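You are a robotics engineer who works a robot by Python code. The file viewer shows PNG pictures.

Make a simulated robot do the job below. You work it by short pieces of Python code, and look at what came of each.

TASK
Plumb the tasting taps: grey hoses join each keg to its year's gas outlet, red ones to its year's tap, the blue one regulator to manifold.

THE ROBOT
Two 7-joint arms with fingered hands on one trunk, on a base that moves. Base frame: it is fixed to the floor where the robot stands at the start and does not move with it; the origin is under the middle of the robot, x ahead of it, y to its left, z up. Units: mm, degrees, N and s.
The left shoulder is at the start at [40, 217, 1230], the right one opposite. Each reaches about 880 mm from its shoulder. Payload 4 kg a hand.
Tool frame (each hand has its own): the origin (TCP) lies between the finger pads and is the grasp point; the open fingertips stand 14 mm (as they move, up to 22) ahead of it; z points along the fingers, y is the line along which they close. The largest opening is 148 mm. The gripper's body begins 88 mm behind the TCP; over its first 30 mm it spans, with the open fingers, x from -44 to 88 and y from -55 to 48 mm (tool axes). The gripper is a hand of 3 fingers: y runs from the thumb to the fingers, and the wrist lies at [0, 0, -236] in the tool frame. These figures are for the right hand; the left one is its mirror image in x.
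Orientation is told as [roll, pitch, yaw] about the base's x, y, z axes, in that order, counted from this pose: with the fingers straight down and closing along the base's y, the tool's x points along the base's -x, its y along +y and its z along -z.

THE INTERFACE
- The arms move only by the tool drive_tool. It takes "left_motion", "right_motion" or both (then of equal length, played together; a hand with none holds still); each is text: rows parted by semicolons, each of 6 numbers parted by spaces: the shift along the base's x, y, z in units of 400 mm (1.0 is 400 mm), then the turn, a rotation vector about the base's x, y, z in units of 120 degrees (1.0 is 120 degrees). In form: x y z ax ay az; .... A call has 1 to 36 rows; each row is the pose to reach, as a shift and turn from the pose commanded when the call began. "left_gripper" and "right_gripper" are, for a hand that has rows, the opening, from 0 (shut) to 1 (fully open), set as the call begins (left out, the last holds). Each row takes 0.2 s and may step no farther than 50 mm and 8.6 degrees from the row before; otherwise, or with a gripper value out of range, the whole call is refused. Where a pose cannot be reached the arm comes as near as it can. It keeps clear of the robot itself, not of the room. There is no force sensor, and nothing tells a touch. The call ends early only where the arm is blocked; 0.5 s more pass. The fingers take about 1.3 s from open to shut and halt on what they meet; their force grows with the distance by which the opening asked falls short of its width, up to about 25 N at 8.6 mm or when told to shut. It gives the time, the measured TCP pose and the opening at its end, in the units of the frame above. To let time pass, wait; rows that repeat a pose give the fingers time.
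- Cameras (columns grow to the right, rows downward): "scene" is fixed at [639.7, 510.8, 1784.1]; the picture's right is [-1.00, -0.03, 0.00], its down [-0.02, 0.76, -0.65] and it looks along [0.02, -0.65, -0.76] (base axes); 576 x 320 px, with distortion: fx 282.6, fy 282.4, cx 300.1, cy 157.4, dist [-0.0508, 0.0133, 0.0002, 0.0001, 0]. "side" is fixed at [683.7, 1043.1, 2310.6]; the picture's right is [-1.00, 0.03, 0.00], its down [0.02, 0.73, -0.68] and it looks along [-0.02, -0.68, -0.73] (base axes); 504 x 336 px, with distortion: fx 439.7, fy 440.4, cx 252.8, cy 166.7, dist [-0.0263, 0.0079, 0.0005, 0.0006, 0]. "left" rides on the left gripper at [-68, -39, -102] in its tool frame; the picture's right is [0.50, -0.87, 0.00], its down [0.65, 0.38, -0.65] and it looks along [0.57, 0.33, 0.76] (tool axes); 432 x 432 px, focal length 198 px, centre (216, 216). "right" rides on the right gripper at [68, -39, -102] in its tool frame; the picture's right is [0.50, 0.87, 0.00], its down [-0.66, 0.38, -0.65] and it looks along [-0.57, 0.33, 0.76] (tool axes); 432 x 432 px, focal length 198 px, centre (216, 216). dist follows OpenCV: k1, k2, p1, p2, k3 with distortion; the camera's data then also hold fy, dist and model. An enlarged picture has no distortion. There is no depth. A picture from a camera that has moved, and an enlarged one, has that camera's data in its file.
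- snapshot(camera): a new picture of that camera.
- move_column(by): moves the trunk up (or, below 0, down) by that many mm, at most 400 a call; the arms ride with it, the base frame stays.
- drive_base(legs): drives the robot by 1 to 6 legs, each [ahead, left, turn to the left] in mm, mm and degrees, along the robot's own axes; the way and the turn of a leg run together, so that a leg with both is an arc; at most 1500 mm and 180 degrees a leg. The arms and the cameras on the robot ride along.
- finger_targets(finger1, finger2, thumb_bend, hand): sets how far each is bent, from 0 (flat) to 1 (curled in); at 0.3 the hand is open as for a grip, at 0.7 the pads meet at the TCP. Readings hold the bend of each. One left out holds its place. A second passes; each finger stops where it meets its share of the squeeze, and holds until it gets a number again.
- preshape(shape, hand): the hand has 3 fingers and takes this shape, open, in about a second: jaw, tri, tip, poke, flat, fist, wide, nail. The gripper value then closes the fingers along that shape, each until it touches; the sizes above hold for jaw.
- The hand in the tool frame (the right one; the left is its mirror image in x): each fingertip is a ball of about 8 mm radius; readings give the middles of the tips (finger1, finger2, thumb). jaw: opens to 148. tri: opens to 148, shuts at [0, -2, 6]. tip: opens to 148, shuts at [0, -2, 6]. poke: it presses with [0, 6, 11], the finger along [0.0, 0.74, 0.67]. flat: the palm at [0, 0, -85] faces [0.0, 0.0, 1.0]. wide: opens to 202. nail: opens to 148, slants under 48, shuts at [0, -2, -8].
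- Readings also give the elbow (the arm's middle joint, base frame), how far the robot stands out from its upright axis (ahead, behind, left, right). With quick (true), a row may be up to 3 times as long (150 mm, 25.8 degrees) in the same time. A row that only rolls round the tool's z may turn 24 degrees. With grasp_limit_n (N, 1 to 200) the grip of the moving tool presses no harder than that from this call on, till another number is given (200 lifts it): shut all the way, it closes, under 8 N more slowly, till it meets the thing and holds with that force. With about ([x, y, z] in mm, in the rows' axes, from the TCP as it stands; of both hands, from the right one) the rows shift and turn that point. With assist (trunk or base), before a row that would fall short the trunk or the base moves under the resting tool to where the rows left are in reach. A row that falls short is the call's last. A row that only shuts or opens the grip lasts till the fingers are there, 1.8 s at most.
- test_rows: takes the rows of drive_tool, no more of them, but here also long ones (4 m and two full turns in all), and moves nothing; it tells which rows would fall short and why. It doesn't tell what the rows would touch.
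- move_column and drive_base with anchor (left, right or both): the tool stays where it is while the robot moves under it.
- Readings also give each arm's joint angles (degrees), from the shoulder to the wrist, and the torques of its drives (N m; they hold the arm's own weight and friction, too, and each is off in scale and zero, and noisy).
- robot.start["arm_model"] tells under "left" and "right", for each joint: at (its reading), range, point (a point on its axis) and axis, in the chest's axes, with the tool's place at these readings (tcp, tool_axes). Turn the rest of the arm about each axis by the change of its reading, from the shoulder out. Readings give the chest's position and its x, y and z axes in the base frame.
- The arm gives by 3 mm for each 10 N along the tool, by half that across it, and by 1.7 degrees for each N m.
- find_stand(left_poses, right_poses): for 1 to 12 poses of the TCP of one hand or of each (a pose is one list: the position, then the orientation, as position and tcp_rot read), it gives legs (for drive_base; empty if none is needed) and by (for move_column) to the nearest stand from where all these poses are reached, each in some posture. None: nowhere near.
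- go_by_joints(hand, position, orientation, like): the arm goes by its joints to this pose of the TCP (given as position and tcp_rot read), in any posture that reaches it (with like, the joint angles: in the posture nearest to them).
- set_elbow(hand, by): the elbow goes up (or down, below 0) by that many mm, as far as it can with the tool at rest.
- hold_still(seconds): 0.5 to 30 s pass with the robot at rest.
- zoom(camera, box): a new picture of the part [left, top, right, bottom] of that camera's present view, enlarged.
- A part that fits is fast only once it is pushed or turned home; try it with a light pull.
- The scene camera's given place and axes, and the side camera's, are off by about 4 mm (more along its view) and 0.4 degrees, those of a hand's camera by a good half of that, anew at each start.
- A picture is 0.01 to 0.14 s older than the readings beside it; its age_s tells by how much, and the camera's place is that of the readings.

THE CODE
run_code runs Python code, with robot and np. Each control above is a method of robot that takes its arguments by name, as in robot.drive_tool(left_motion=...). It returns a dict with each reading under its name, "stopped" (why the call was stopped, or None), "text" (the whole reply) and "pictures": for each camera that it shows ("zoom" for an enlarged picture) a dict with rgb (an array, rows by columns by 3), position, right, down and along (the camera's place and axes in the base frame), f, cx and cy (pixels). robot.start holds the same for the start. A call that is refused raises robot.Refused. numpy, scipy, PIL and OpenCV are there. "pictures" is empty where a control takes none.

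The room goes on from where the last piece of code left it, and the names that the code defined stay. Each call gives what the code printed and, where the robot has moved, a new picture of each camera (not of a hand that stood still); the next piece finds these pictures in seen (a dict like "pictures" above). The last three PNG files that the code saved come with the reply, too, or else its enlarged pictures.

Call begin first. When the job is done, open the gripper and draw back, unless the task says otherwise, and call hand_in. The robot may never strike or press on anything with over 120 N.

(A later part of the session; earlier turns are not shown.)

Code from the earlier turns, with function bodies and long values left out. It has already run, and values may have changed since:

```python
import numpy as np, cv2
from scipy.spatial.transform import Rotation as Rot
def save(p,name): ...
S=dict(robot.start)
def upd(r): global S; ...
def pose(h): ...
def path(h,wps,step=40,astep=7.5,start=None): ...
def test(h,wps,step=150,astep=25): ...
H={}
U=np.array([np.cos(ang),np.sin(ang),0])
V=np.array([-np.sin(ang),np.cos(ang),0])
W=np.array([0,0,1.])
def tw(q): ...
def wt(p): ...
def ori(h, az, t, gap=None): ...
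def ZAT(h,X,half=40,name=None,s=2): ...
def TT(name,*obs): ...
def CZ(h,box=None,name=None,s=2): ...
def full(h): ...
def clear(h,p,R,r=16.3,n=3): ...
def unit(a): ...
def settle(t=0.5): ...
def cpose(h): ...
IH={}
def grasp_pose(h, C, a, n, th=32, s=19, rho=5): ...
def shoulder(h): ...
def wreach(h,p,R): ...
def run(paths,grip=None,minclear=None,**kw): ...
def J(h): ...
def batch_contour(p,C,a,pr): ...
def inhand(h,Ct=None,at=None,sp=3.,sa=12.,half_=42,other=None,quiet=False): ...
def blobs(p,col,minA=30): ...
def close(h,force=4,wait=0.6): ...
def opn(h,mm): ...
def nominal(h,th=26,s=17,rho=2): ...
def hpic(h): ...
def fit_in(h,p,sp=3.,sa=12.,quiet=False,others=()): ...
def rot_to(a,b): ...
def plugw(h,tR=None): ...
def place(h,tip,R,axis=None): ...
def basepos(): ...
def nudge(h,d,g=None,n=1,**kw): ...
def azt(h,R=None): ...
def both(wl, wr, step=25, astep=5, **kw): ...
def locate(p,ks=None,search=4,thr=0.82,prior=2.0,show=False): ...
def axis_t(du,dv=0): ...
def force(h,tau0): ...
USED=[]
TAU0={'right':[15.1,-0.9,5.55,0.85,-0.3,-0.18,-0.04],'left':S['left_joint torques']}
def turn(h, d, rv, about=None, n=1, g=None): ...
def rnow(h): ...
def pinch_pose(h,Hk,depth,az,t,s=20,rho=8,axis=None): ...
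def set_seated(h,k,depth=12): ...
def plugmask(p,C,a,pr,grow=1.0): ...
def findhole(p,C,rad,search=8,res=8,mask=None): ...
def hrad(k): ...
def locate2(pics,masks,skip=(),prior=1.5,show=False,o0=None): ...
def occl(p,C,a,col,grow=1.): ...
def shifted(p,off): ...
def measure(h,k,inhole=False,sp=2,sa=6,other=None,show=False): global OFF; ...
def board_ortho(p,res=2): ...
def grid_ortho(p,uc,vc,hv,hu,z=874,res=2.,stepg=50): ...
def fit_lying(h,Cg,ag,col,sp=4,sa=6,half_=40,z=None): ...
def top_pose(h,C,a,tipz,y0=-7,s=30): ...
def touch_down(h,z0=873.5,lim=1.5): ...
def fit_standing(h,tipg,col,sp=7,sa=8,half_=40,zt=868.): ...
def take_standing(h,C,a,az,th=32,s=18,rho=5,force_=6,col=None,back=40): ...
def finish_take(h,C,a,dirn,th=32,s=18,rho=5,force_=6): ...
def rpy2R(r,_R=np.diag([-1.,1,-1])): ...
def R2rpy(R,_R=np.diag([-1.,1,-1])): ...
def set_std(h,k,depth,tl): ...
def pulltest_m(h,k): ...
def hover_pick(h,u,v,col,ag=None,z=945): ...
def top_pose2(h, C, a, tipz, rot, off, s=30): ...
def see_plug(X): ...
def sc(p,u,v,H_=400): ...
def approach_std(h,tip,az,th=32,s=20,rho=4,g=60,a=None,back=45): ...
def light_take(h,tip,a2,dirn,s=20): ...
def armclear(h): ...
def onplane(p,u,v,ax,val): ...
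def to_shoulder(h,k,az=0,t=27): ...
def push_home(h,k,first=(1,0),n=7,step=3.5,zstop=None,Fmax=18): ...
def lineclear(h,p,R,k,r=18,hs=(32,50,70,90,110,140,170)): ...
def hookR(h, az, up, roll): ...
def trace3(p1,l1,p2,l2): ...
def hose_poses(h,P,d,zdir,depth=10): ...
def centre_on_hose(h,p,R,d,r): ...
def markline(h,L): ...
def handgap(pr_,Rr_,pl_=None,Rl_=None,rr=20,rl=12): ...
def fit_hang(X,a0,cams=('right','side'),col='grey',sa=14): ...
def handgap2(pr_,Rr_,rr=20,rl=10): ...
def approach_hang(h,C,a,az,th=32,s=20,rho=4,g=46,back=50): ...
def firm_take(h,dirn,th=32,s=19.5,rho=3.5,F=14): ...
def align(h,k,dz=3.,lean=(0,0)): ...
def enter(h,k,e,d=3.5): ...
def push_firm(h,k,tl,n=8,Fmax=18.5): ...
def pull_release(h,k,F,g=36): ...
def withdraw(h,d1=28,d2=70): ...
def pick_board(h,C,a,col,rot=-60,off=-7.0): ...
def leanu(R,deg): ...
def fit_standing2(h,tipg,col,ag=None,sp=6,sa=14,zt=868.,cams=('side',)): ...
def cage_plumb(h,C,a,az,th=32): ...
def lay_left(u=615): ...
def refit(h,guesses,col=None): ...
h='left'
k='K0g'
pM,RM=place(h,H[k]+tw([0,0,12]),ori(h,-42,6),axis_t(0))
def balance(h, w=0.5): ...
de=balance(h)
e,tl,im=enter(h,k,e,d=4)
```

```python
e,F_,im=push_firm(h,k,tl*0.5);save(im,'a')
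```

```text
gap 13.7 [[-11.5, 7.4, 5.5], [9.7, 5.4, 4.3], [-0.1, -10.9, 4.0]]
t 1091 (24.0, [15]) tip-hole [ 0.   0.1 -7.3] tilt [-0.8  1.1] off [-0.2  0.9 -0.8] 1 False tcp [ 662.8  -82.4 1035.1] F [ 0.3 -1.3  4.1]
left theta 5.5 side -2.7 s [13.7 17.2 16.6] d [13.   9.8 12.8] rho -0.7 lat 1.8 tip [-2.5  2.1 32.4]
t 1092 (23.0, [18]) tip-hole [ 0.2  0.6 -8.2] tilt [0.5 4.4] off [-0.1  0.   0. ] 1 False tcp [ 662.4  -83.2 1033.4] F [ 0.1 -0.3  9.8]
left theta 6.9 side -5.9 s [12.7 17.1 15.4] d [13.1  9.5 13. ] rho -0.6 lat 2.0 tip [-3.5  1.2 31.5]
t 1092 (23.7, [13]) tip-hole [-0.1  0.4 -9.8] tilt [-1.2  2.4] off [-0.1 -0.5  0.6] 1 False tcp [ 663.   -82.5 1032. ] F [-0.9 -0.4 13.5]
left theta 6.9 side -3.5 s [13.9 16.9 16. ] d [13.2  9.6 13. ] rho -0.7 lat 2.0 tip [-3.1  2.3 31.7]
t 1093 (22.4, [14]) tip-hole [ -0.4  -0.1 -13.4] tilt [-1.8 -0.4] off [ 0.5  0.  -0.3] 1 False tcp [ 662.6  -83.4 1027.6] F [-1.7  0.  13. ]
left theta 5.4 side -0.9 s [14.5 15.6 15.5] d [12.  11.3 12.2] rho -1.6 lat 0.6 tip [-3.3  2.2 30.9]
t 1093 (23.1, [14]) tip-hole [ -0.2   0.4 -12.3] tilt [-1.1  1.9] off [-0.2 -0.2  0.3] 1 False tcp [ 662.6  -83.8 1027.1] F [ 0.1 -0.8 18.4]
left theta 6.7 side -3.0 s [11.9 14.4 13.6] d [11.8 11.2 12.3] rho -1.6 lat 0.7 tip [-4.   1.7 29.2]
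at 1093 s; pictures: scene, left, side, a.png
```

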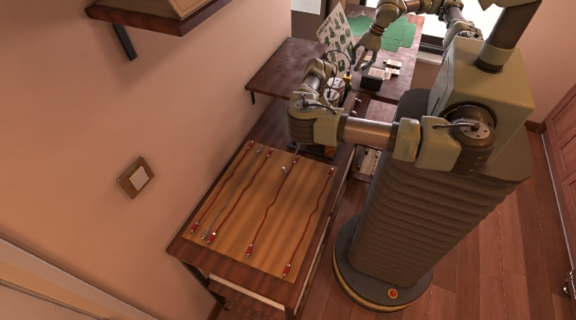

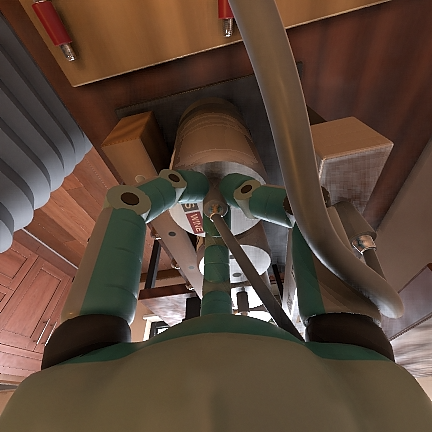

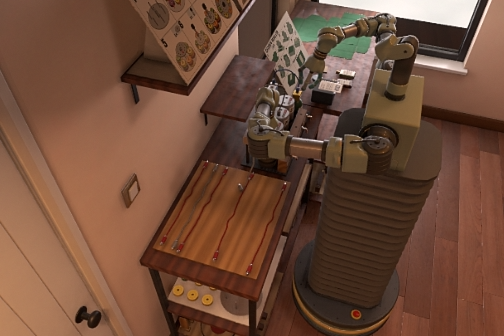

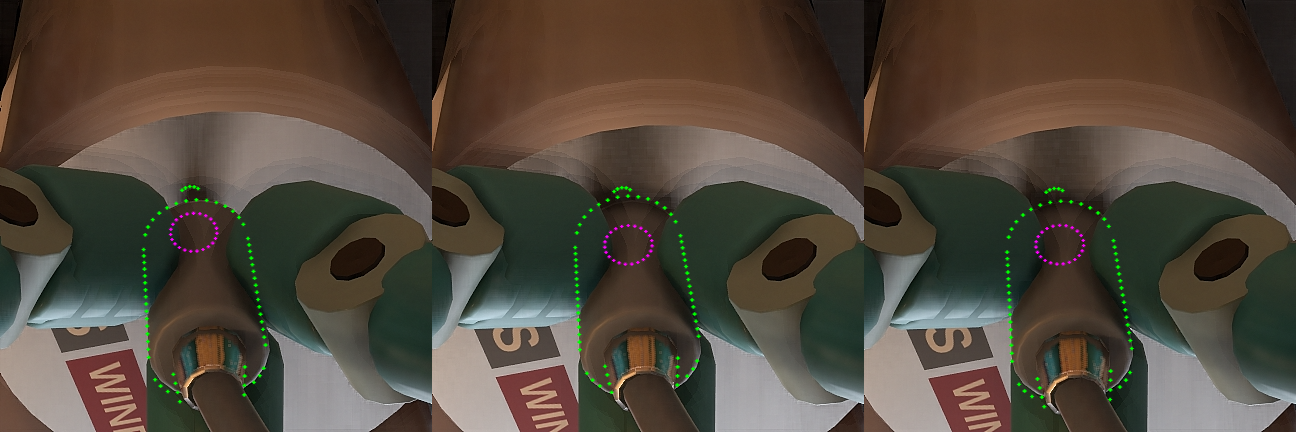

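```python
e,tl,im=pull_release(h,k,F_,g=44);USED.append(k)
withdraw(h);run({h:path(h,[(tw([590,120,1180]),ori(h,-60,15))],25,6)})
save(np.hstack([im,full('right')['rgb']]),'a');CZ('side',[220,60,350,190],'b',s=1.4)
```

```text
unloaded [-0.6 -2.3  1. ]
pull 0.4 -4.2
pull 1.2 -6.6
t 1097 (40.5, [53]) tip-hole [  0.4  -0.6 -12.3] tilt [-0.9 -1.8] off [ 0.3 -0.1 -0.1] 1 False tcp [ 662.9  -82.3 1029.2] F [ 0.1 -0.9 -0.7]
left theta 3.6 side -0.5 s [11.9 15.2 14.7] d [30.4 30.2 31. ] rho -0.9 lat 1.2 tip [-1.6  2.1 31.6]
at 1101 s; pictures: scene, left, side, a.png, b.png
```

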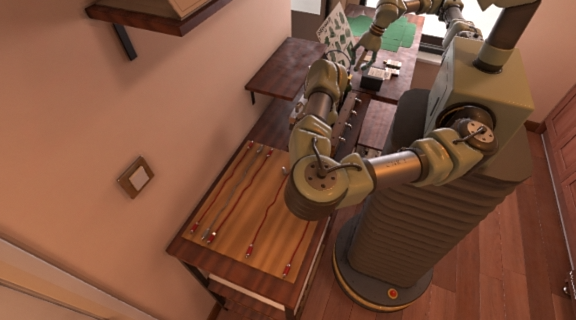

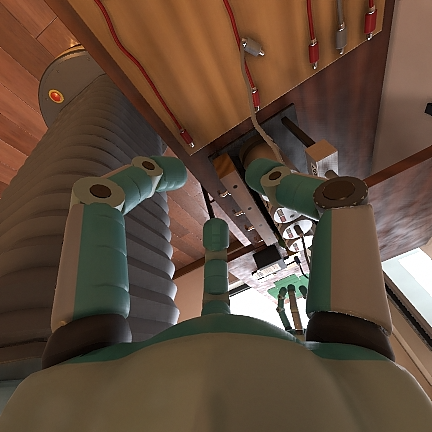

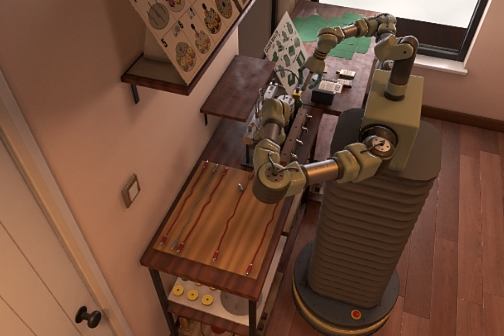

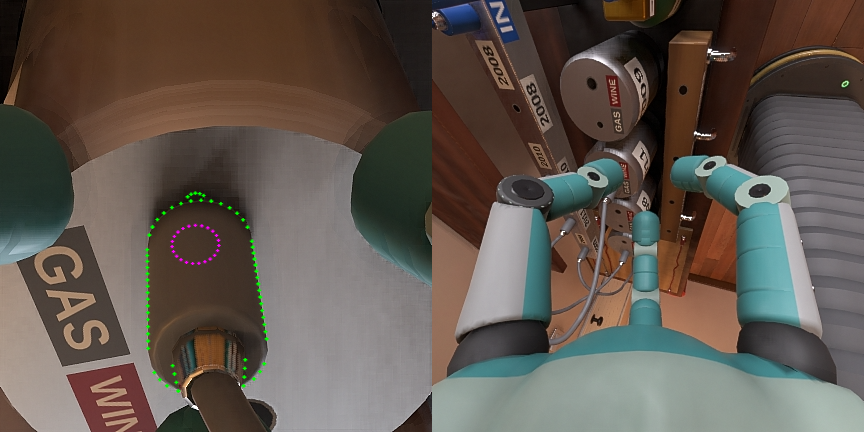

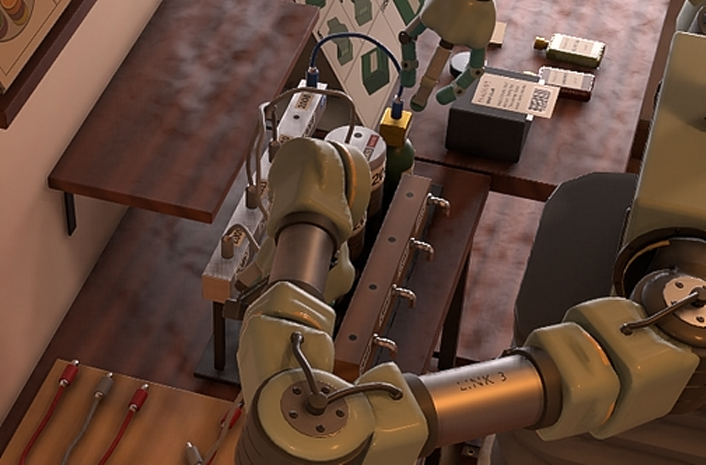

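```python
run({'right':path('right',[(tw([545,-360,1100]),ori('right',45,12))],25,6)},grip={'right':44/148})
run({'left':path('left',[(tw([560,330,1150]),ori('left',-70,5))],30,6)})
r=upd(robot.drive_base(legs=[[0,0,-30],[-70,121,0]]));print(r['stopped'],basepos(),wt(shoulder('left')).round(),wt(shoulder('right')).round())
print([wt(pose(x)[0]).round() for x in ('left','right')])
```

```text
None (array([185.25173342, 116.77587621]), -49.4) [ 326.  283. 1336.] [ 114.  -96. 1335.]
[array([ 687.,  239., 1149.]), array([ 331., -354., 1099.])]
at 1109 s; pictures: scene, right, left, side
```

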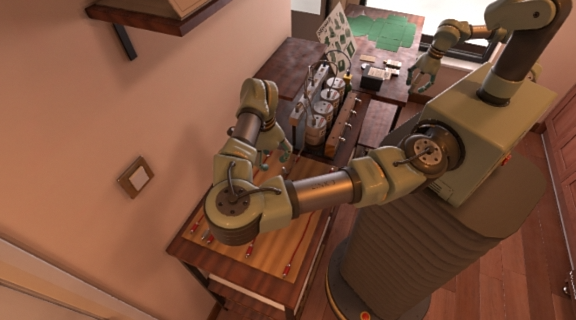

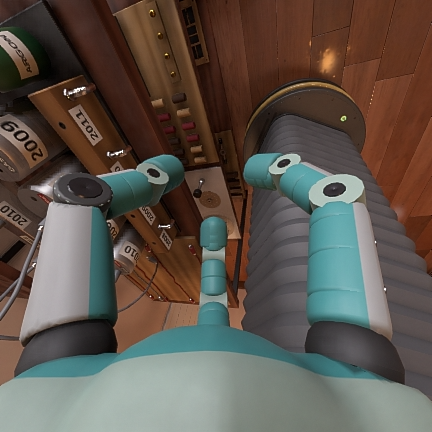

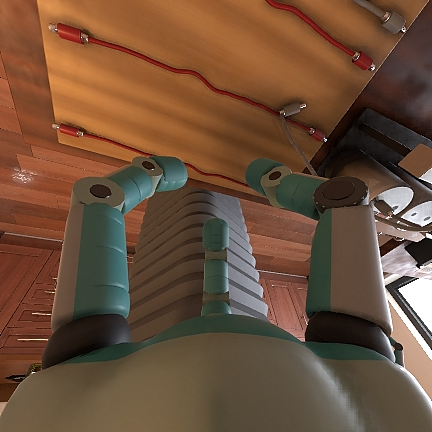

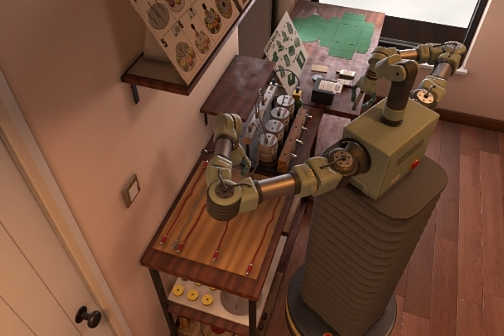

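```python
upd(robot.preshape(shape='nail',hand='left'))
C_,a_,im=hover_pick('left',868,443,'grey')
Cr,ar,imr=fit_lying('left',C_-U*26,V,'red',sp=7,sa=10);save(np.hstack([im,imr]),'a')
for rot_ in (60,-60,0):
    p_,R_=top_pose2('left',C_,a_,868,rot_,-7.0,s=31.5);print(rot_,clear('left',p_+W*10,R_,r=22,n=3),round(wreach('left',p_,R_)),test('left',[(p_+W*45,R_),(p_,R_)])[:120])
```

```text
lying [865.2 445.4 876.2] [-0.     1.     0.005] (48.5, [75])
lying [838.4 450.3 875.5] [ 0.054  0.999 -0.001] (47.4, [63])
60 [('board', -2.5), ('table', 3.5), ('wall', 51.8)] 608 every row is in reach
left fingertips at the last pose, as now bent (base frame): [[939.0, 97.0, 877.0], [966.0, 63.0, 8
-60 [('wall', -3.1), ('board', -2.5), ('table', 3.5)] 608 every row is in reach
left fingertips at the last pose, as now bent (base frame): [[980.0, 104.0, 877.0], [938.0, 97.0, 
0 [('board', -2.5), ('table', 3.5), ('wall', 38.8)] 608 every row is in reach
left fingertips at the last pose, as now bent (base frame): [[958.0, 112.0, 877.0], [942.0, 72.0,
at 1113 s; pictures: scene, left, side, a.png
```

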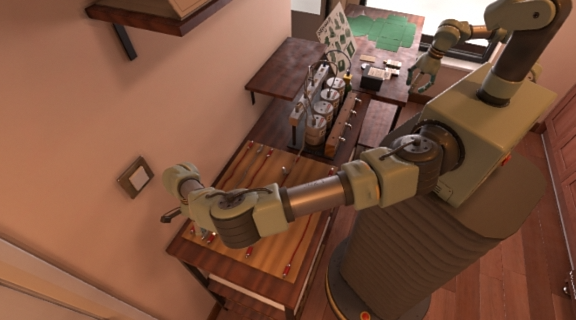

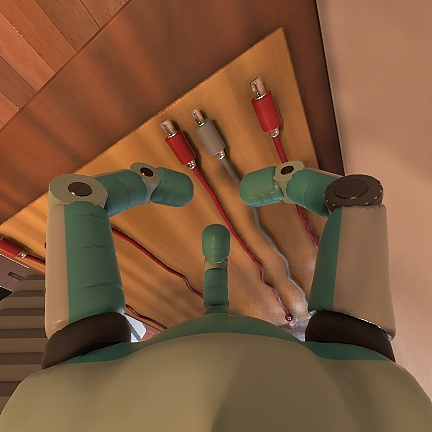

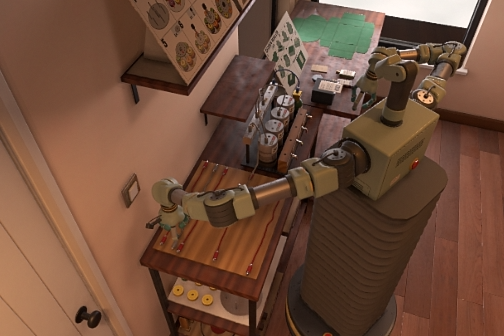

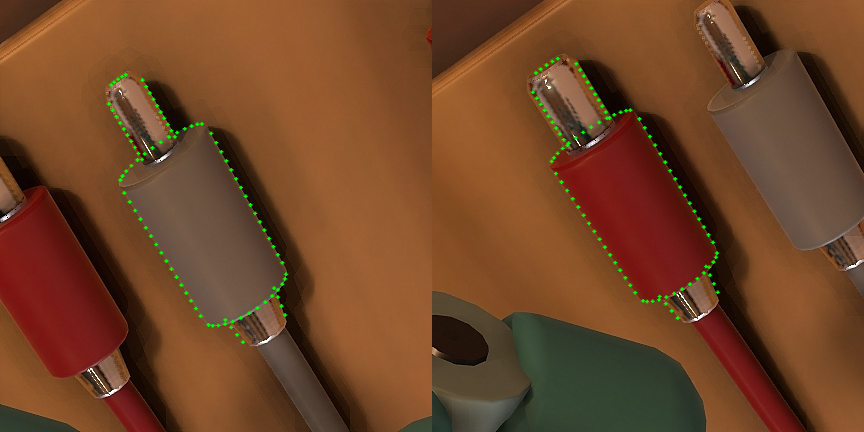

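```python
save(pick_board('left',C_,a_,'grey',rot=60),'a')
```

```text
lying [864.7 444.9 876.6] [-0.004  1.    -0.003] (51.9, [57])
(np.float64(1.4856697138046908), np.float64(0.4674698430481623), None)
touch [870.3 412.8 871.4] [-0.3 -0.2  1.9]
gap 11.6 [[-16.0, 9.0, -8.4], [3.1, 0.9, -7.9], [0.6, -18.3, -7.6]]
[[-14.0, 7.6, -8.7], [3.1, 0.9, -7.9], [-0.2, -13.1, -8.3]]
at 1124 s; pictures: scene, left, side, a.png
```

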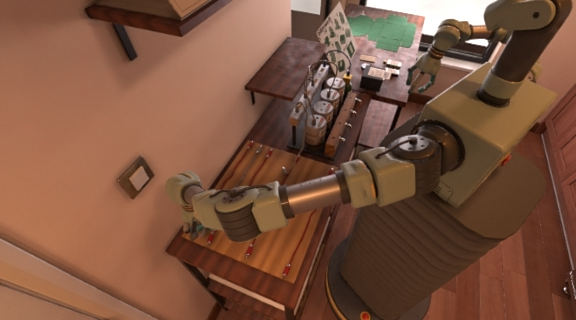

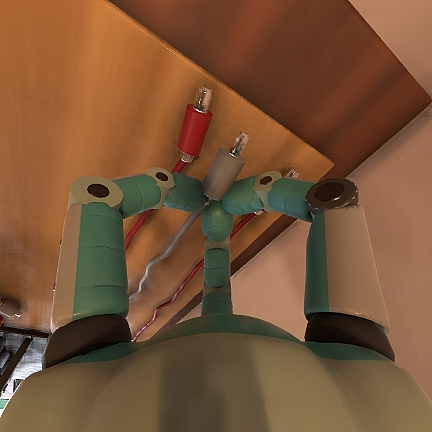

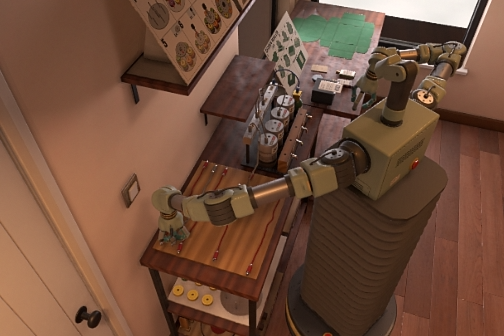

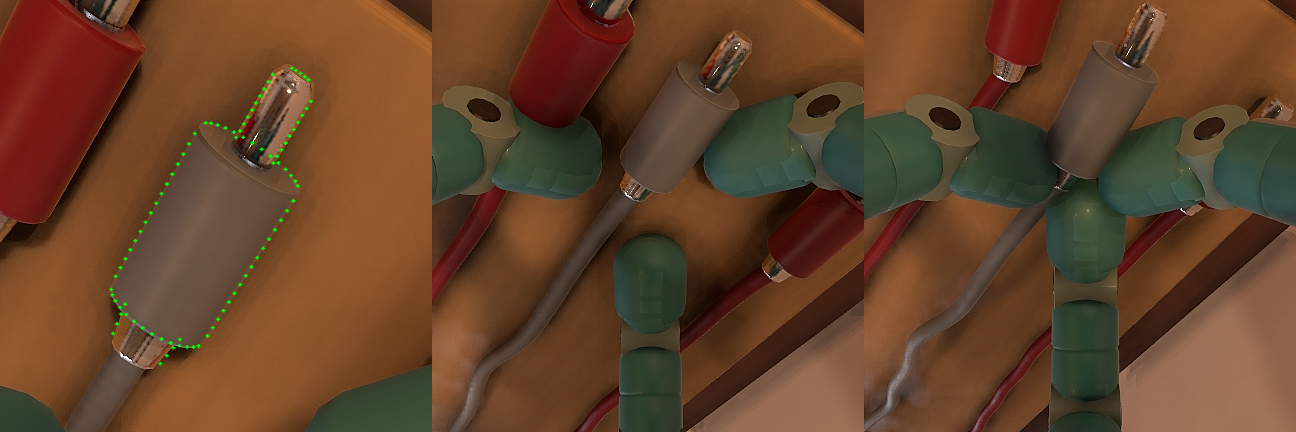

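```python
Rp_=pose('left')[1];Rl=leanu(Rot.from_rotvec(np.radians(-25)*W).as_matrix()@Rp_,20)
wps=[(tw([862,420,980]),None),(tw([835,450,1060]),Rl),(tw([800,470,1150]),Rl),(tw([760,440,1240]),Rl),(tw([720,410,1300]),Rl)]
print([(clear('left',w[0],Rp_ if w[1] is None else w[1],n=1),round(wreach('left',w[0],Rl))) for w in wps])
run({'left':path('left',wps[:3],15,4)});im0=full('left')['rgb'];print(S['left_fingertips'])
run({'left':path('left',wps[3:],12,4)});settle(1);save(np.hstack([im0,full('left')['rgb']]),'a');print(S['left_fingertips'])
```

```text
[([('wall', 62.5)], 494), ([('wall', 102.5)], 463), ([('wall', 137.5)], 437), ([('upshelf', 91.4)], 407), ([('upshelf', 80.5)], 386)]
[[-14.1, 7.5, -9.1], [1.1, 0.2, -9.2], [-0.2, -13.1, -8.3]]
[[-13.6, 7.0, -8.8], [1.9, -0.1, -9.5], [-0.6, -12.2, -8.5]]
at 1134 s; pictures: scene, left, side, a.png
```

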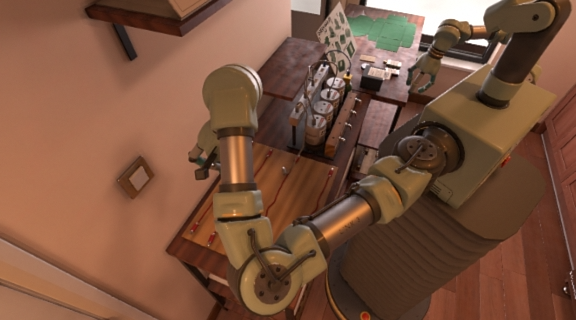

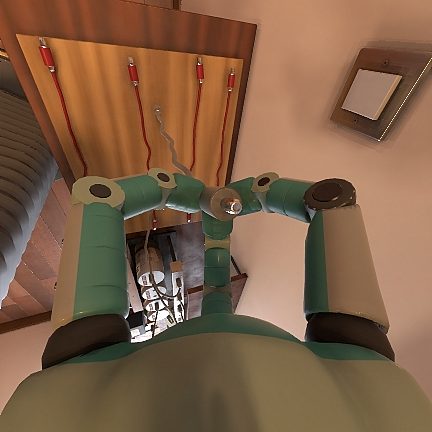

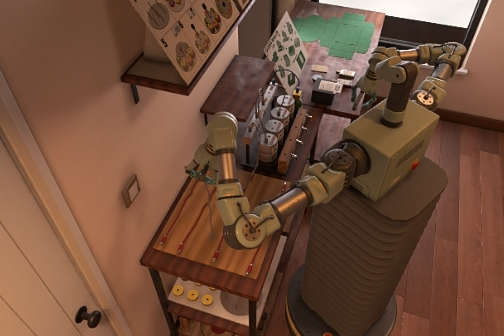

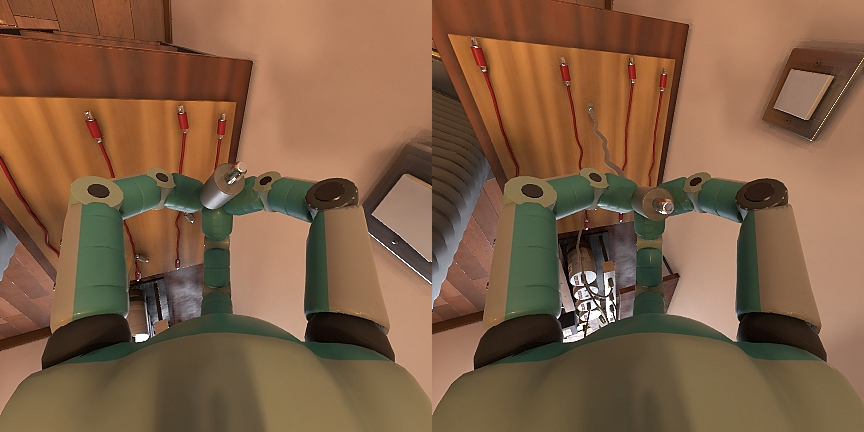

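```python
r=upd(robot.drive_base(legs=[[72,-121,0],[0,0,29.6]],anchor='left'));print(r['stopped'],basepos(),wt(shoulder('left')).round(),[wt(pose(x)[0]).round() for x in ('left','right')])
run({'left':path('left',[(tw([680,370,1312]),None),(tw([615,290,1312]),None)],8,4)})
def right_view():
    Rr=ori('right',95,32)
    wps=[(tw([535,-200,1075]),ori('right',65,10)),(tw([540,-60,1075]),ori('right',85,15)),(tw([560,60,1060]),Rr),(tw([590,125,1000]),Rr)]
    run({'right':path('right',wps,30,7)},grip={'right':48/148});settle(1)
right_view()
pr=full('right');pb=CZ('side',[200,160,300,260],None,s=1);save(pr,'a');save(pb,'b')
```

```text
None (array([190.31920795, -30.34302367]), -19.6) [ 226.  191. 1333.] [array([ 722.,  411., 1298.]), array([ 547., -359., 1100.])]
at 1155 s; pictures: scene, right, left, side, a.png, b.png
```

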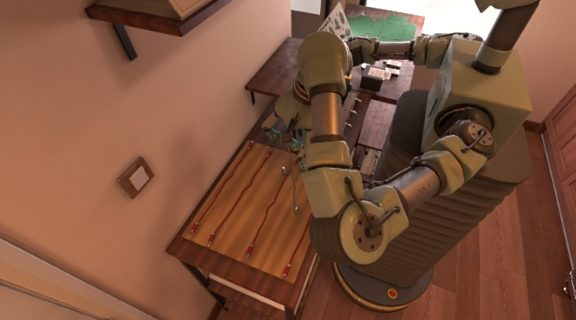

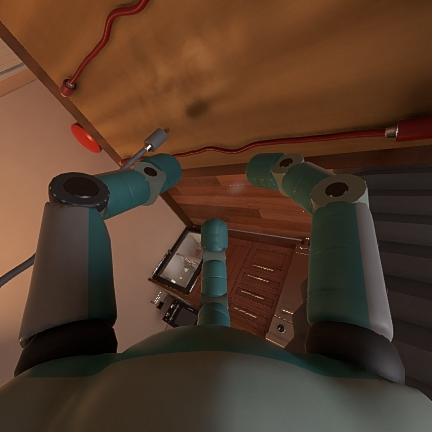

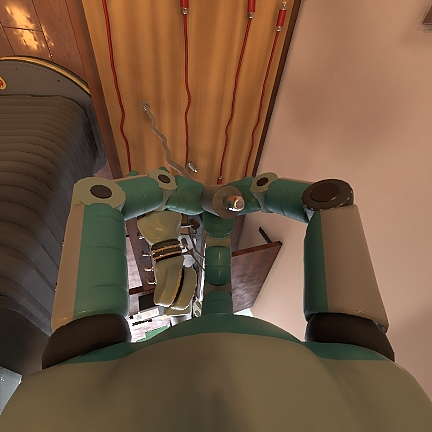

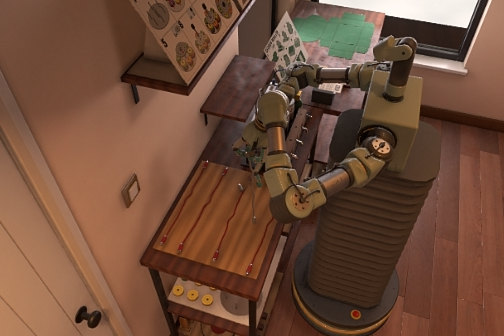

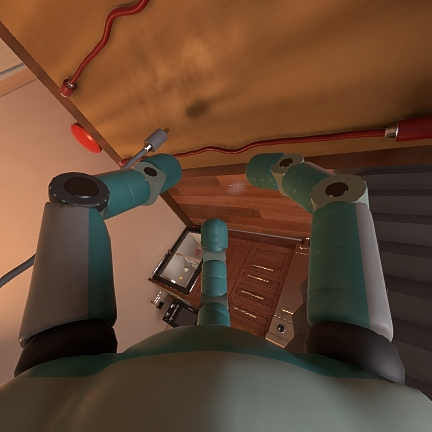

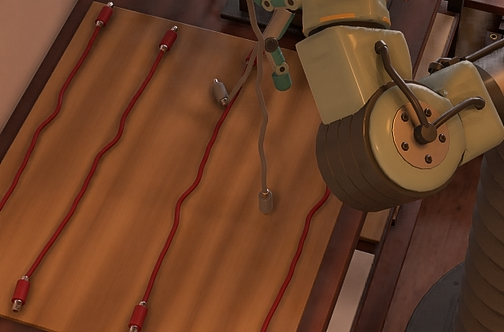

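```python
h='right'
X=TT('plug',(pr,156,139),(pb,265,202))
C_,a_=fit_hang(X,-W);print(wt(C_+12*a_))
dirn,im=approach_hang(h,C_,a_,95,th=32,s=20,g=50);save(im,'b');print([wt(x).round(2) for x in plugw(h)])
```

```text
plug [602.9 256.7 915. ] [0.9, 0.9]
[609.9 264.9 902.9] [ 0.    0.05 -1.  ] (58.9, [47, 19])
[609.95214815 265.54882155 890.87319306]
(42.6, [61]) right theta 35.9 side -0.8 s [-3.6 23.  24.5] d [31.6 24.9 35.8] rho 4.7 lat -5.7 tip [ 7.8 11.6 29.8]
[array([605.61, 257.84, 891.18]), array([ 0.  , -0.02, -1.  ])]
at 1162 s; pictures: scene, right, side, a.png, b.png
```

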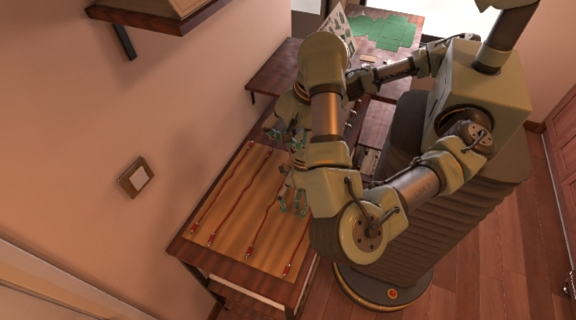

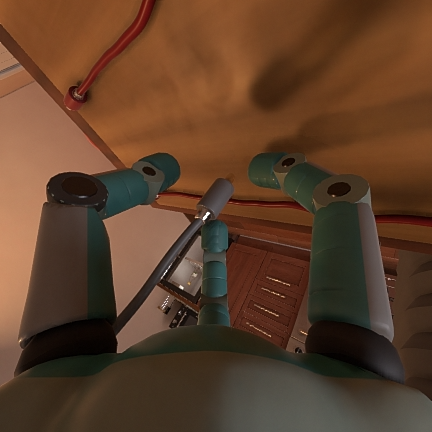

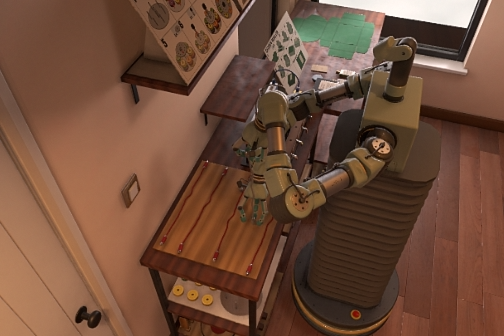

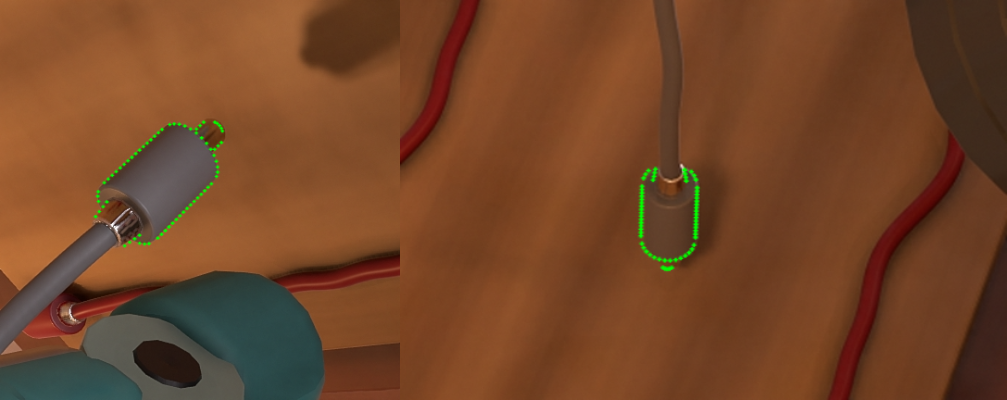

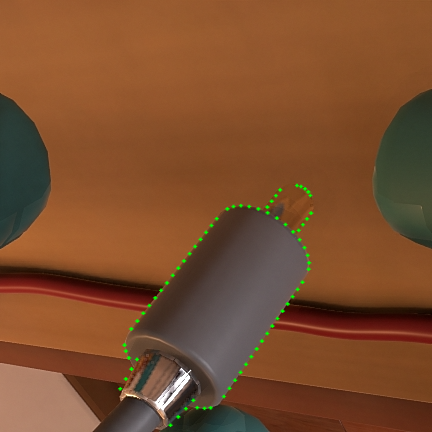

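```python
def calm(h,dirn,tip,th=32,s=20,rho=3):
    pg,_,ng=grasp_pose(h,tip+12*W,-W,dirn,th=th,s=s,rho=rho);t,R=cpose(h);nudge(h,pg-t,g=27/148,grasp_limit_n=6);settle(1.5)
    t,R=cpose(h);IH[h]=(R.T@(tip+12*W-t),R.T@-W);return fit_in(h,hpic(h),3,10)
im0=calm(h,dirn,tw([606,260,891]))
im=firm_take(h,dirn,th=33,s=19.5,rho=2.5);save(np.hstack([im0,im[:,432:]]),'a')
```

```text
(44.4, [57]) right theta 34.2 side -0.7 s [ 3.9 20.5 21.4] d [20.8 21.7 16.9] rho 2.8 lat 3.1 tip [12.8  4.2 29.6]
(39.2, [48]) right theta 36.2 side 0.2 s [ 3.1 20.9 21. ] d [20.1 18.3 19.9] rho 2.9 lat -0.3 tip [11.9  7.1 28.9]
gap 12.8 [[12.8, 6.0, 5.4], [-12.6, 7.9, 5.8], [0.0, -14.5, 6.1]]
(22.8, [24]) right theta 24.1 side 2.0 s [11.2 19.9 18.9] d [15.6 12.7 14.2] rho 2.6 lat -1.0 tip [ 8.2  4.7 32.9]
gap 12.6 [[10.5, 5.9, 4.9], [-11.7, 7.0, 5.4], [0.0, -14.5, 6.1]]
(22.1, [21]) right theta 22.8 side 1.5 s [12.7 19.7 18.7] d [14.1 11.2 14.4] rho 2.8 lat -1.2 tip [ 7.3  4.7 33.1]
at 1169 s; pictures: scene, right, side, a.png
```

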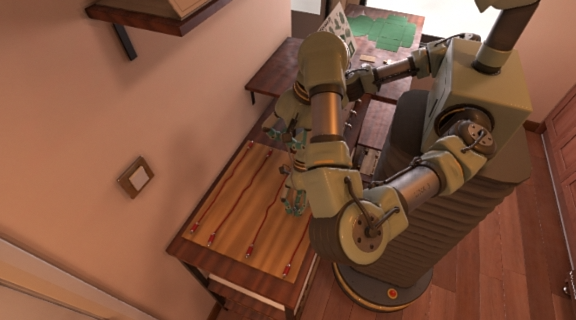

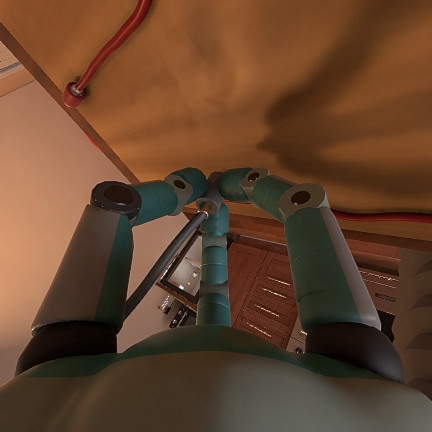

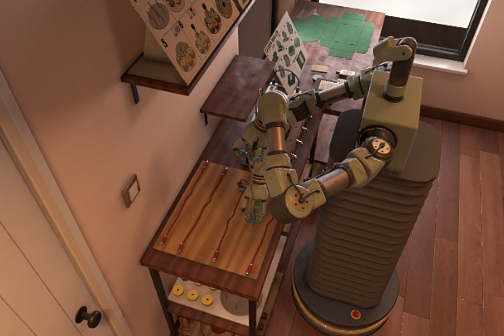

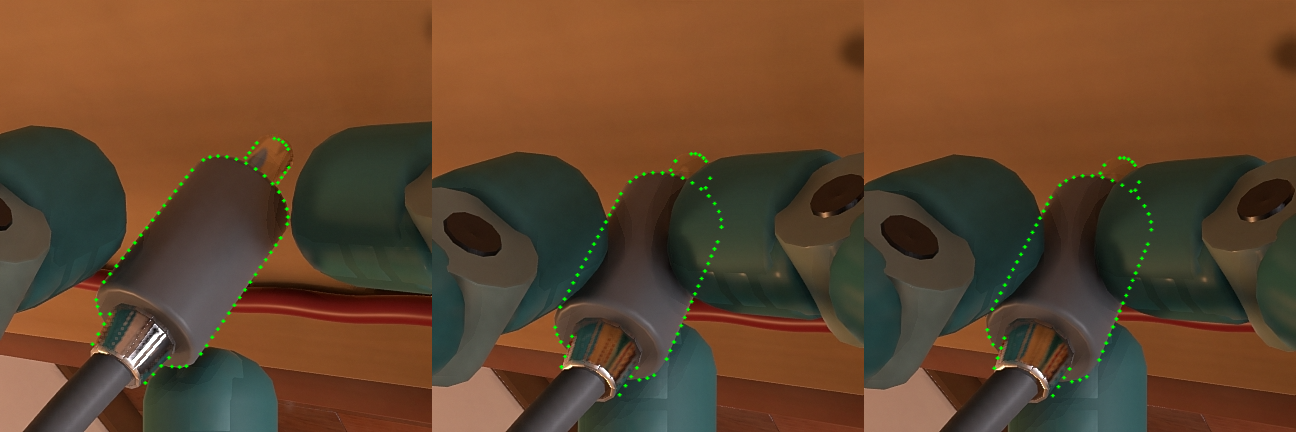

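```python
def lay_left(azl,u=620):
    Rv=ori('left',azl,0);Rr=ori('right',85,22)
    both([(tw([u,330,1250]),None),(tw([u,400,1090]),Rv),(tw([u,415,950]),Rv),(tw([u,415,886]),Rv)],[(tw([u-8,215,985]),Rr),(tw([u-8,180,1005]),Rr),(tw([u-8,160,1010]),Rr),(tw([u-8,160,1010]),Rr)],step=22,astep=5)
    opn('left',70);settle(0.5);im0=full('left')['rgb']
    run({'left':path('left',[(tw([u,420,930]),None),(tw([u,455,1020]),None)],15,5)})
    upd(robot.preshape(shape='jaw',hand='left'))
    return im0
def raise_right():
    both([(tw([615,455,1020]),ori('left',-88,32)),(tw([615,400,990]),ori('left',-88,32))],[(tw([635,140,1120]),ori('right',78,18)),(tw([655,135,1180]),ori('right',68,15))],step=9,astep=7,grip={'left':52/148})
    settle(2.5)
im0=lay_left(-5);raise_right()
pr=full('right');pa=CZ('scene',[250,160,350,260],None,s=1);save(np.hstack([im0,pr['rgb'],full('left')['rgb']]),'a');save(pa,'b')
```

```text
at 1187 s; pictures: scene, right, left, side, a.png, b.png
```

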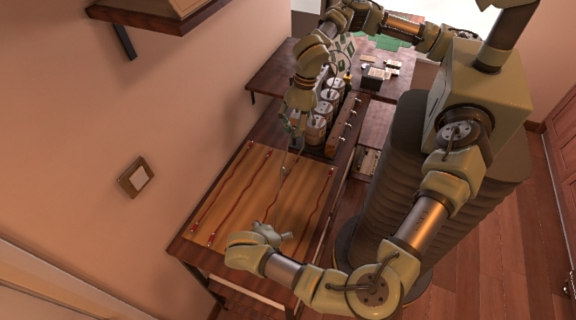

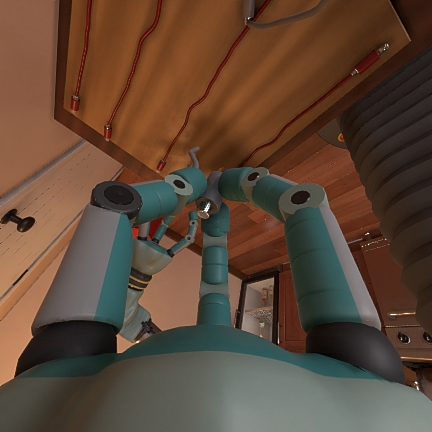

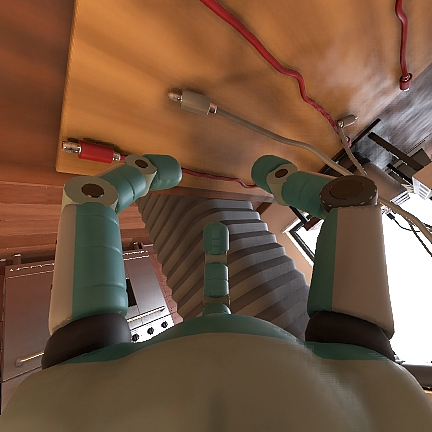

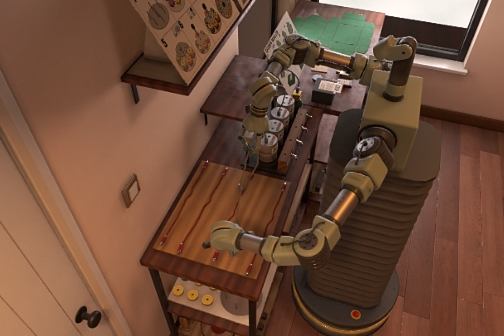

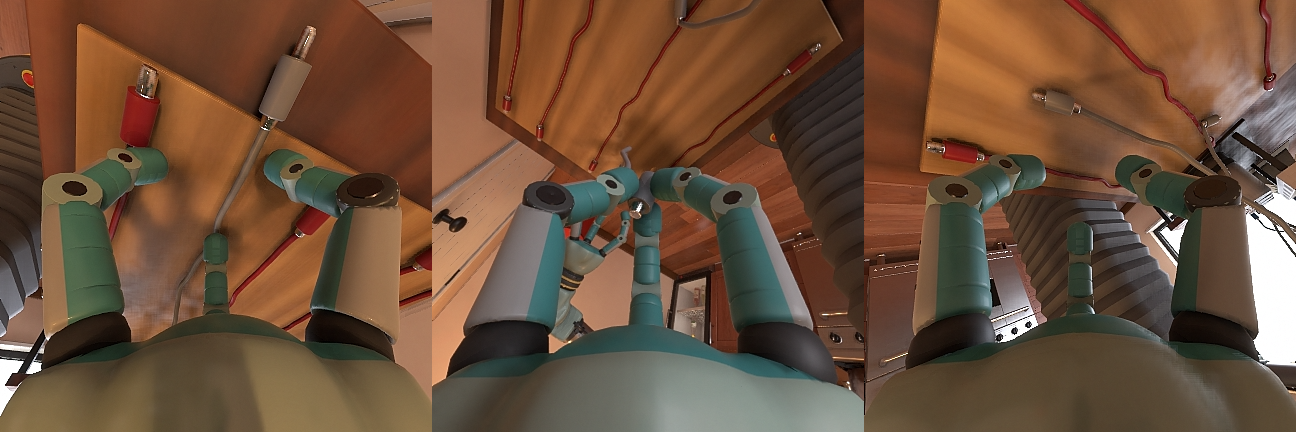

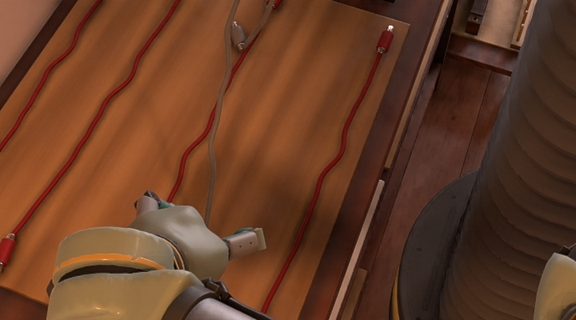

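```python
im=fit_in('right',hpic('right'),3,10)
p1=ZAT('left',pose('right')[0],40,None,s=1);p2=ZAT('scene',pose('right')[0],22,None,s=1)
save(np.hstack([im,p1['rgb'],cv2.resize(p2['rgb'],(778,432))]),'a')
```

```text
(30.1, [26]) right theta 22.0 side 1.8 s [13.2 20.  18.9] d [14.2 12.6 14.2] rho 2.7 lat -0.9 tip [ 7.2  4.2 33.6]
at 1187 s; pictures: a.png
```

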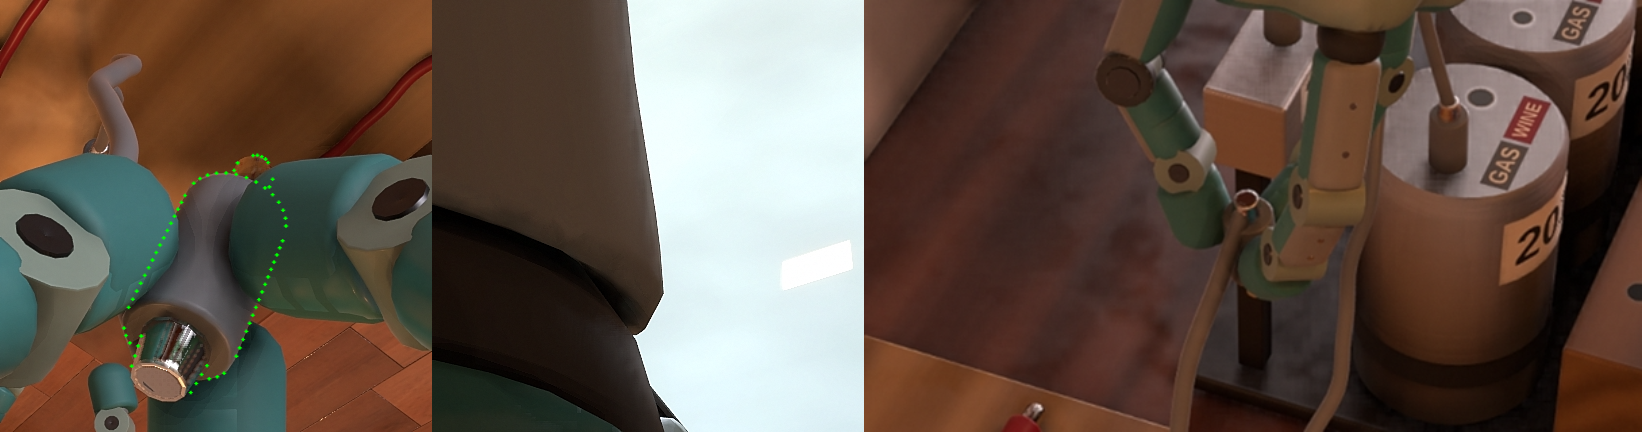

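```python
wps=[(tw([640,170,1230]),ori('right',72,18)),(tw([625,215,1280]),ori('right',75,20))]
print([(clear('right',*w,n=1),round(wreach('right',*w))) for w in wps])
run({'right':path('right',wps,7,3)});settle(2)
pl=full('left');pa=CZ('scene',[250,160,350,260],None,s=1);save(np.hstack([full('right')['rgb'],pl['rgb']]),'a');save(pa,'b')
```

```text
[([('upshelf', 118.3)], 527), ([('upshelf', 109.8)], 554)]
at 1193 s; pictures: scene, right, side, a.png, b.png
```

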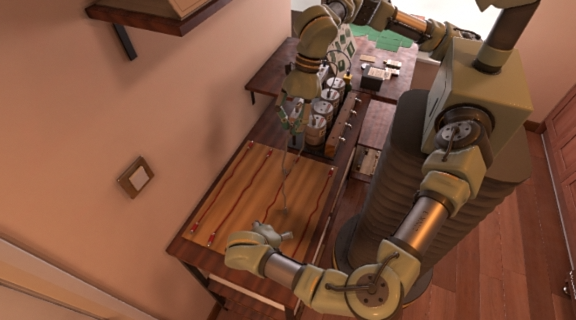

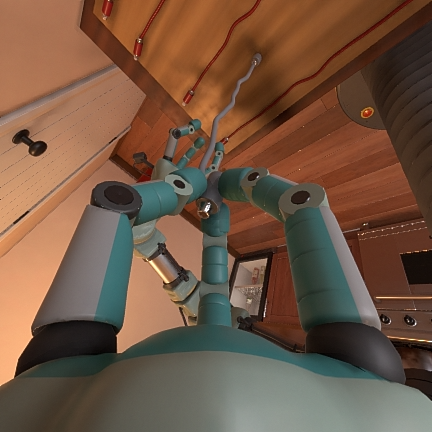

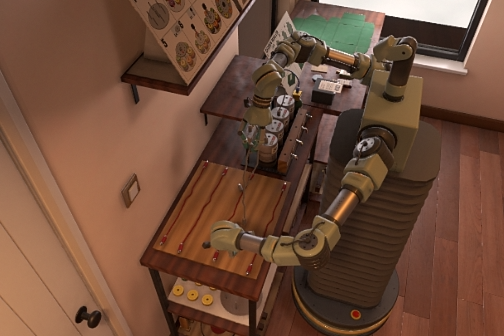

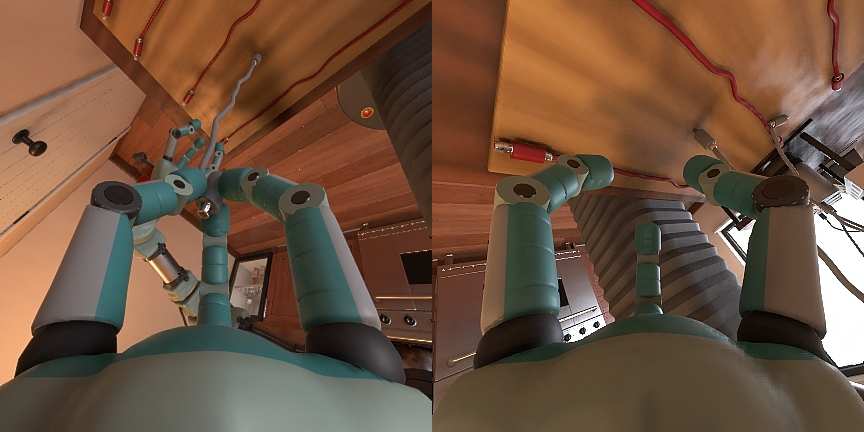

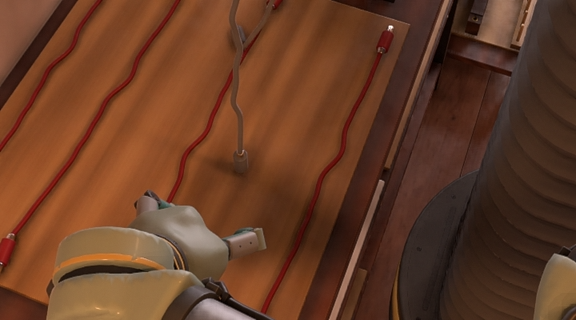

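```python
X=TT('plug',(pl,706-432,140),(pa,241,162))
C_,a_=fit_hang(X,-W,cams=('left','scene'));print(wt(C_+12*a_))
dirn,im=approach_hang('left',C_,a_,-88,th=32,s=20,g=50);save(im,'b');print([wt(x).round(2) for x in plugw('left')])
```

```text
plug [642.  256.8 896.1] [1.7, 1.7]
[642.3 254.9 880.5] [-0.01  0.02 -1.  ] (57.5, [58, 33])
[642.25698985 255.13958052 868.54783979]
(31.8, [55]) left theta 33.0 side -1.4 s [-2.7 24.8 23.1] d [37.8 31.8 25.3] rho 12.3 lat -3.8 tip [-7.4 -1.  34.1]
[array([645.6 , 255.12, 868.4 ]), array([ 0.02,  0.04, -1.  ])]
at 1197 s; pictures: scene, left, side, a.png, b.png
```

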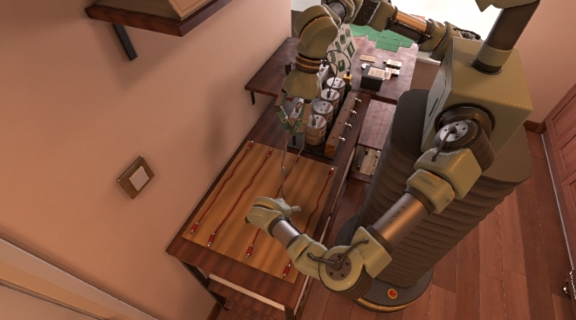

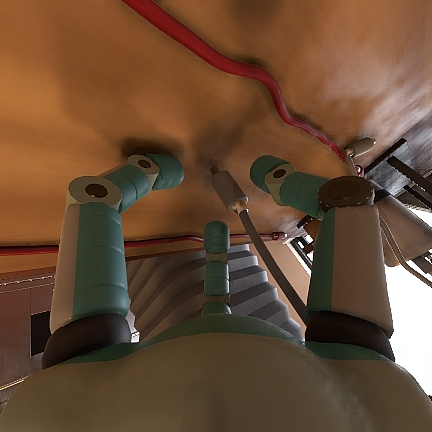

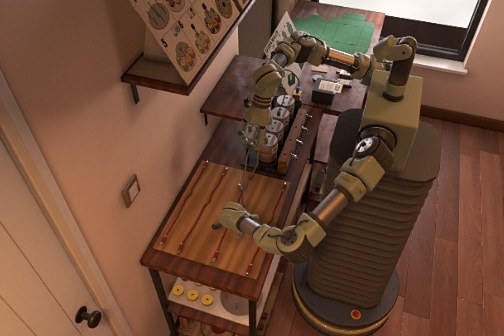

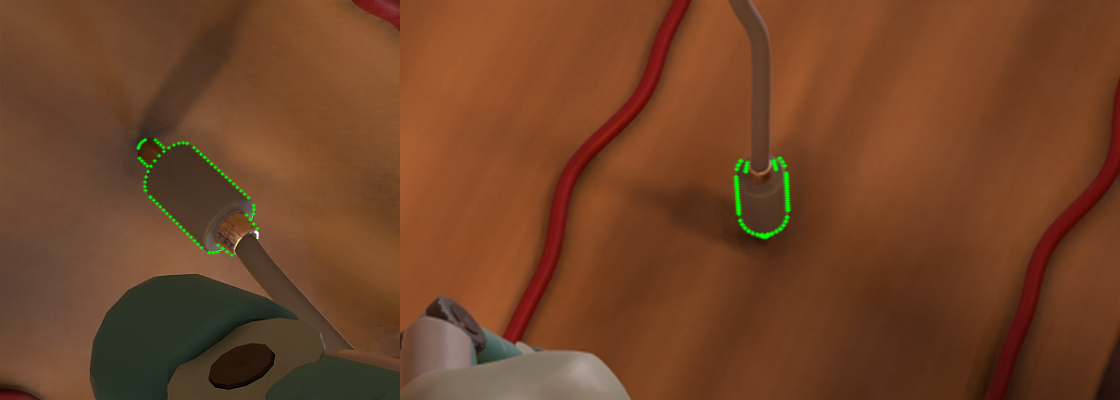

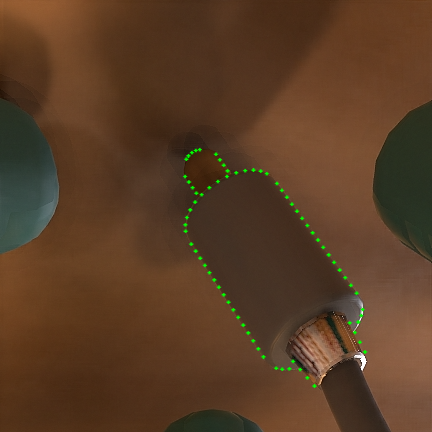

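```python
im0=firm_take('left',dirn,th=32,s=20.5,rho=3)
print(S['right_bend'])
both([(tw([650,300,960]),None),(tw([660,320,1130]),ori('left',-85,25)),(tw([660,290,1215]),ori('left',-85,22))],[(tw([628,170,1250]),None),(tw([635,110,1190]),ori('right',78,22)),(tw([640,90,1150]),ori('right',75,22))],step=15,astep=4)
save(np.hstack([im0[:,864:],fit_in('right',hpic('right'),3,10),fit_in('left',hpic('left'),3,10)]),'a')
```

```text
(34.7, [59]) left theta 33.5 side -2.2 s [ 2.1 24.5 21.6] d [24.5 21.5 22.2] rho 5.2 lat 0.8 tip [-10.4   5.6  31.6]
gap 12.1 [[-12.5, 6.7, 4.9], [12.1, 7.9, 5.5], [-0.1, -12.0, 6.1]]
(22.3, [24]) left theta 18.5 side -3.2 s [13.2 19.9 17.9] d [16.  10.4 14.3] rho 1.9 lat 3.3 tip [-5.6  5.2 33.9]
gap 12.2 [[-10.7, 6.1, 5.1], [12.1, 7.9, 5.5], [-0.3, -11.3, 5.0]]
(23.0, [20]) left theta 17.1 side -2.4 s [13.8 19.5 18.7] d [14.2 10.3 13.8] rho 1.9 lat 3.5 tip [-4.7  5.3 33.9]
[0.68, 0.67, 0.67]
(23.7, [19]) right theta 18.2 side 2.7 s [15.  20.4 18.8] d [14.3 12.1 14.5] rho 3.1 lat -1.4 tip [ 5.5  3.1 34.8]
(29.4, [22]) left theta 15.1 side -3.0 s [14.8 20.  18.9] d [14.5  9.9 15.4] rho 2.0 lat 3.9 tip [-3.8  4.9 34.8]
at 1207 s; pictures: scene, right, left, side, a.png
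```

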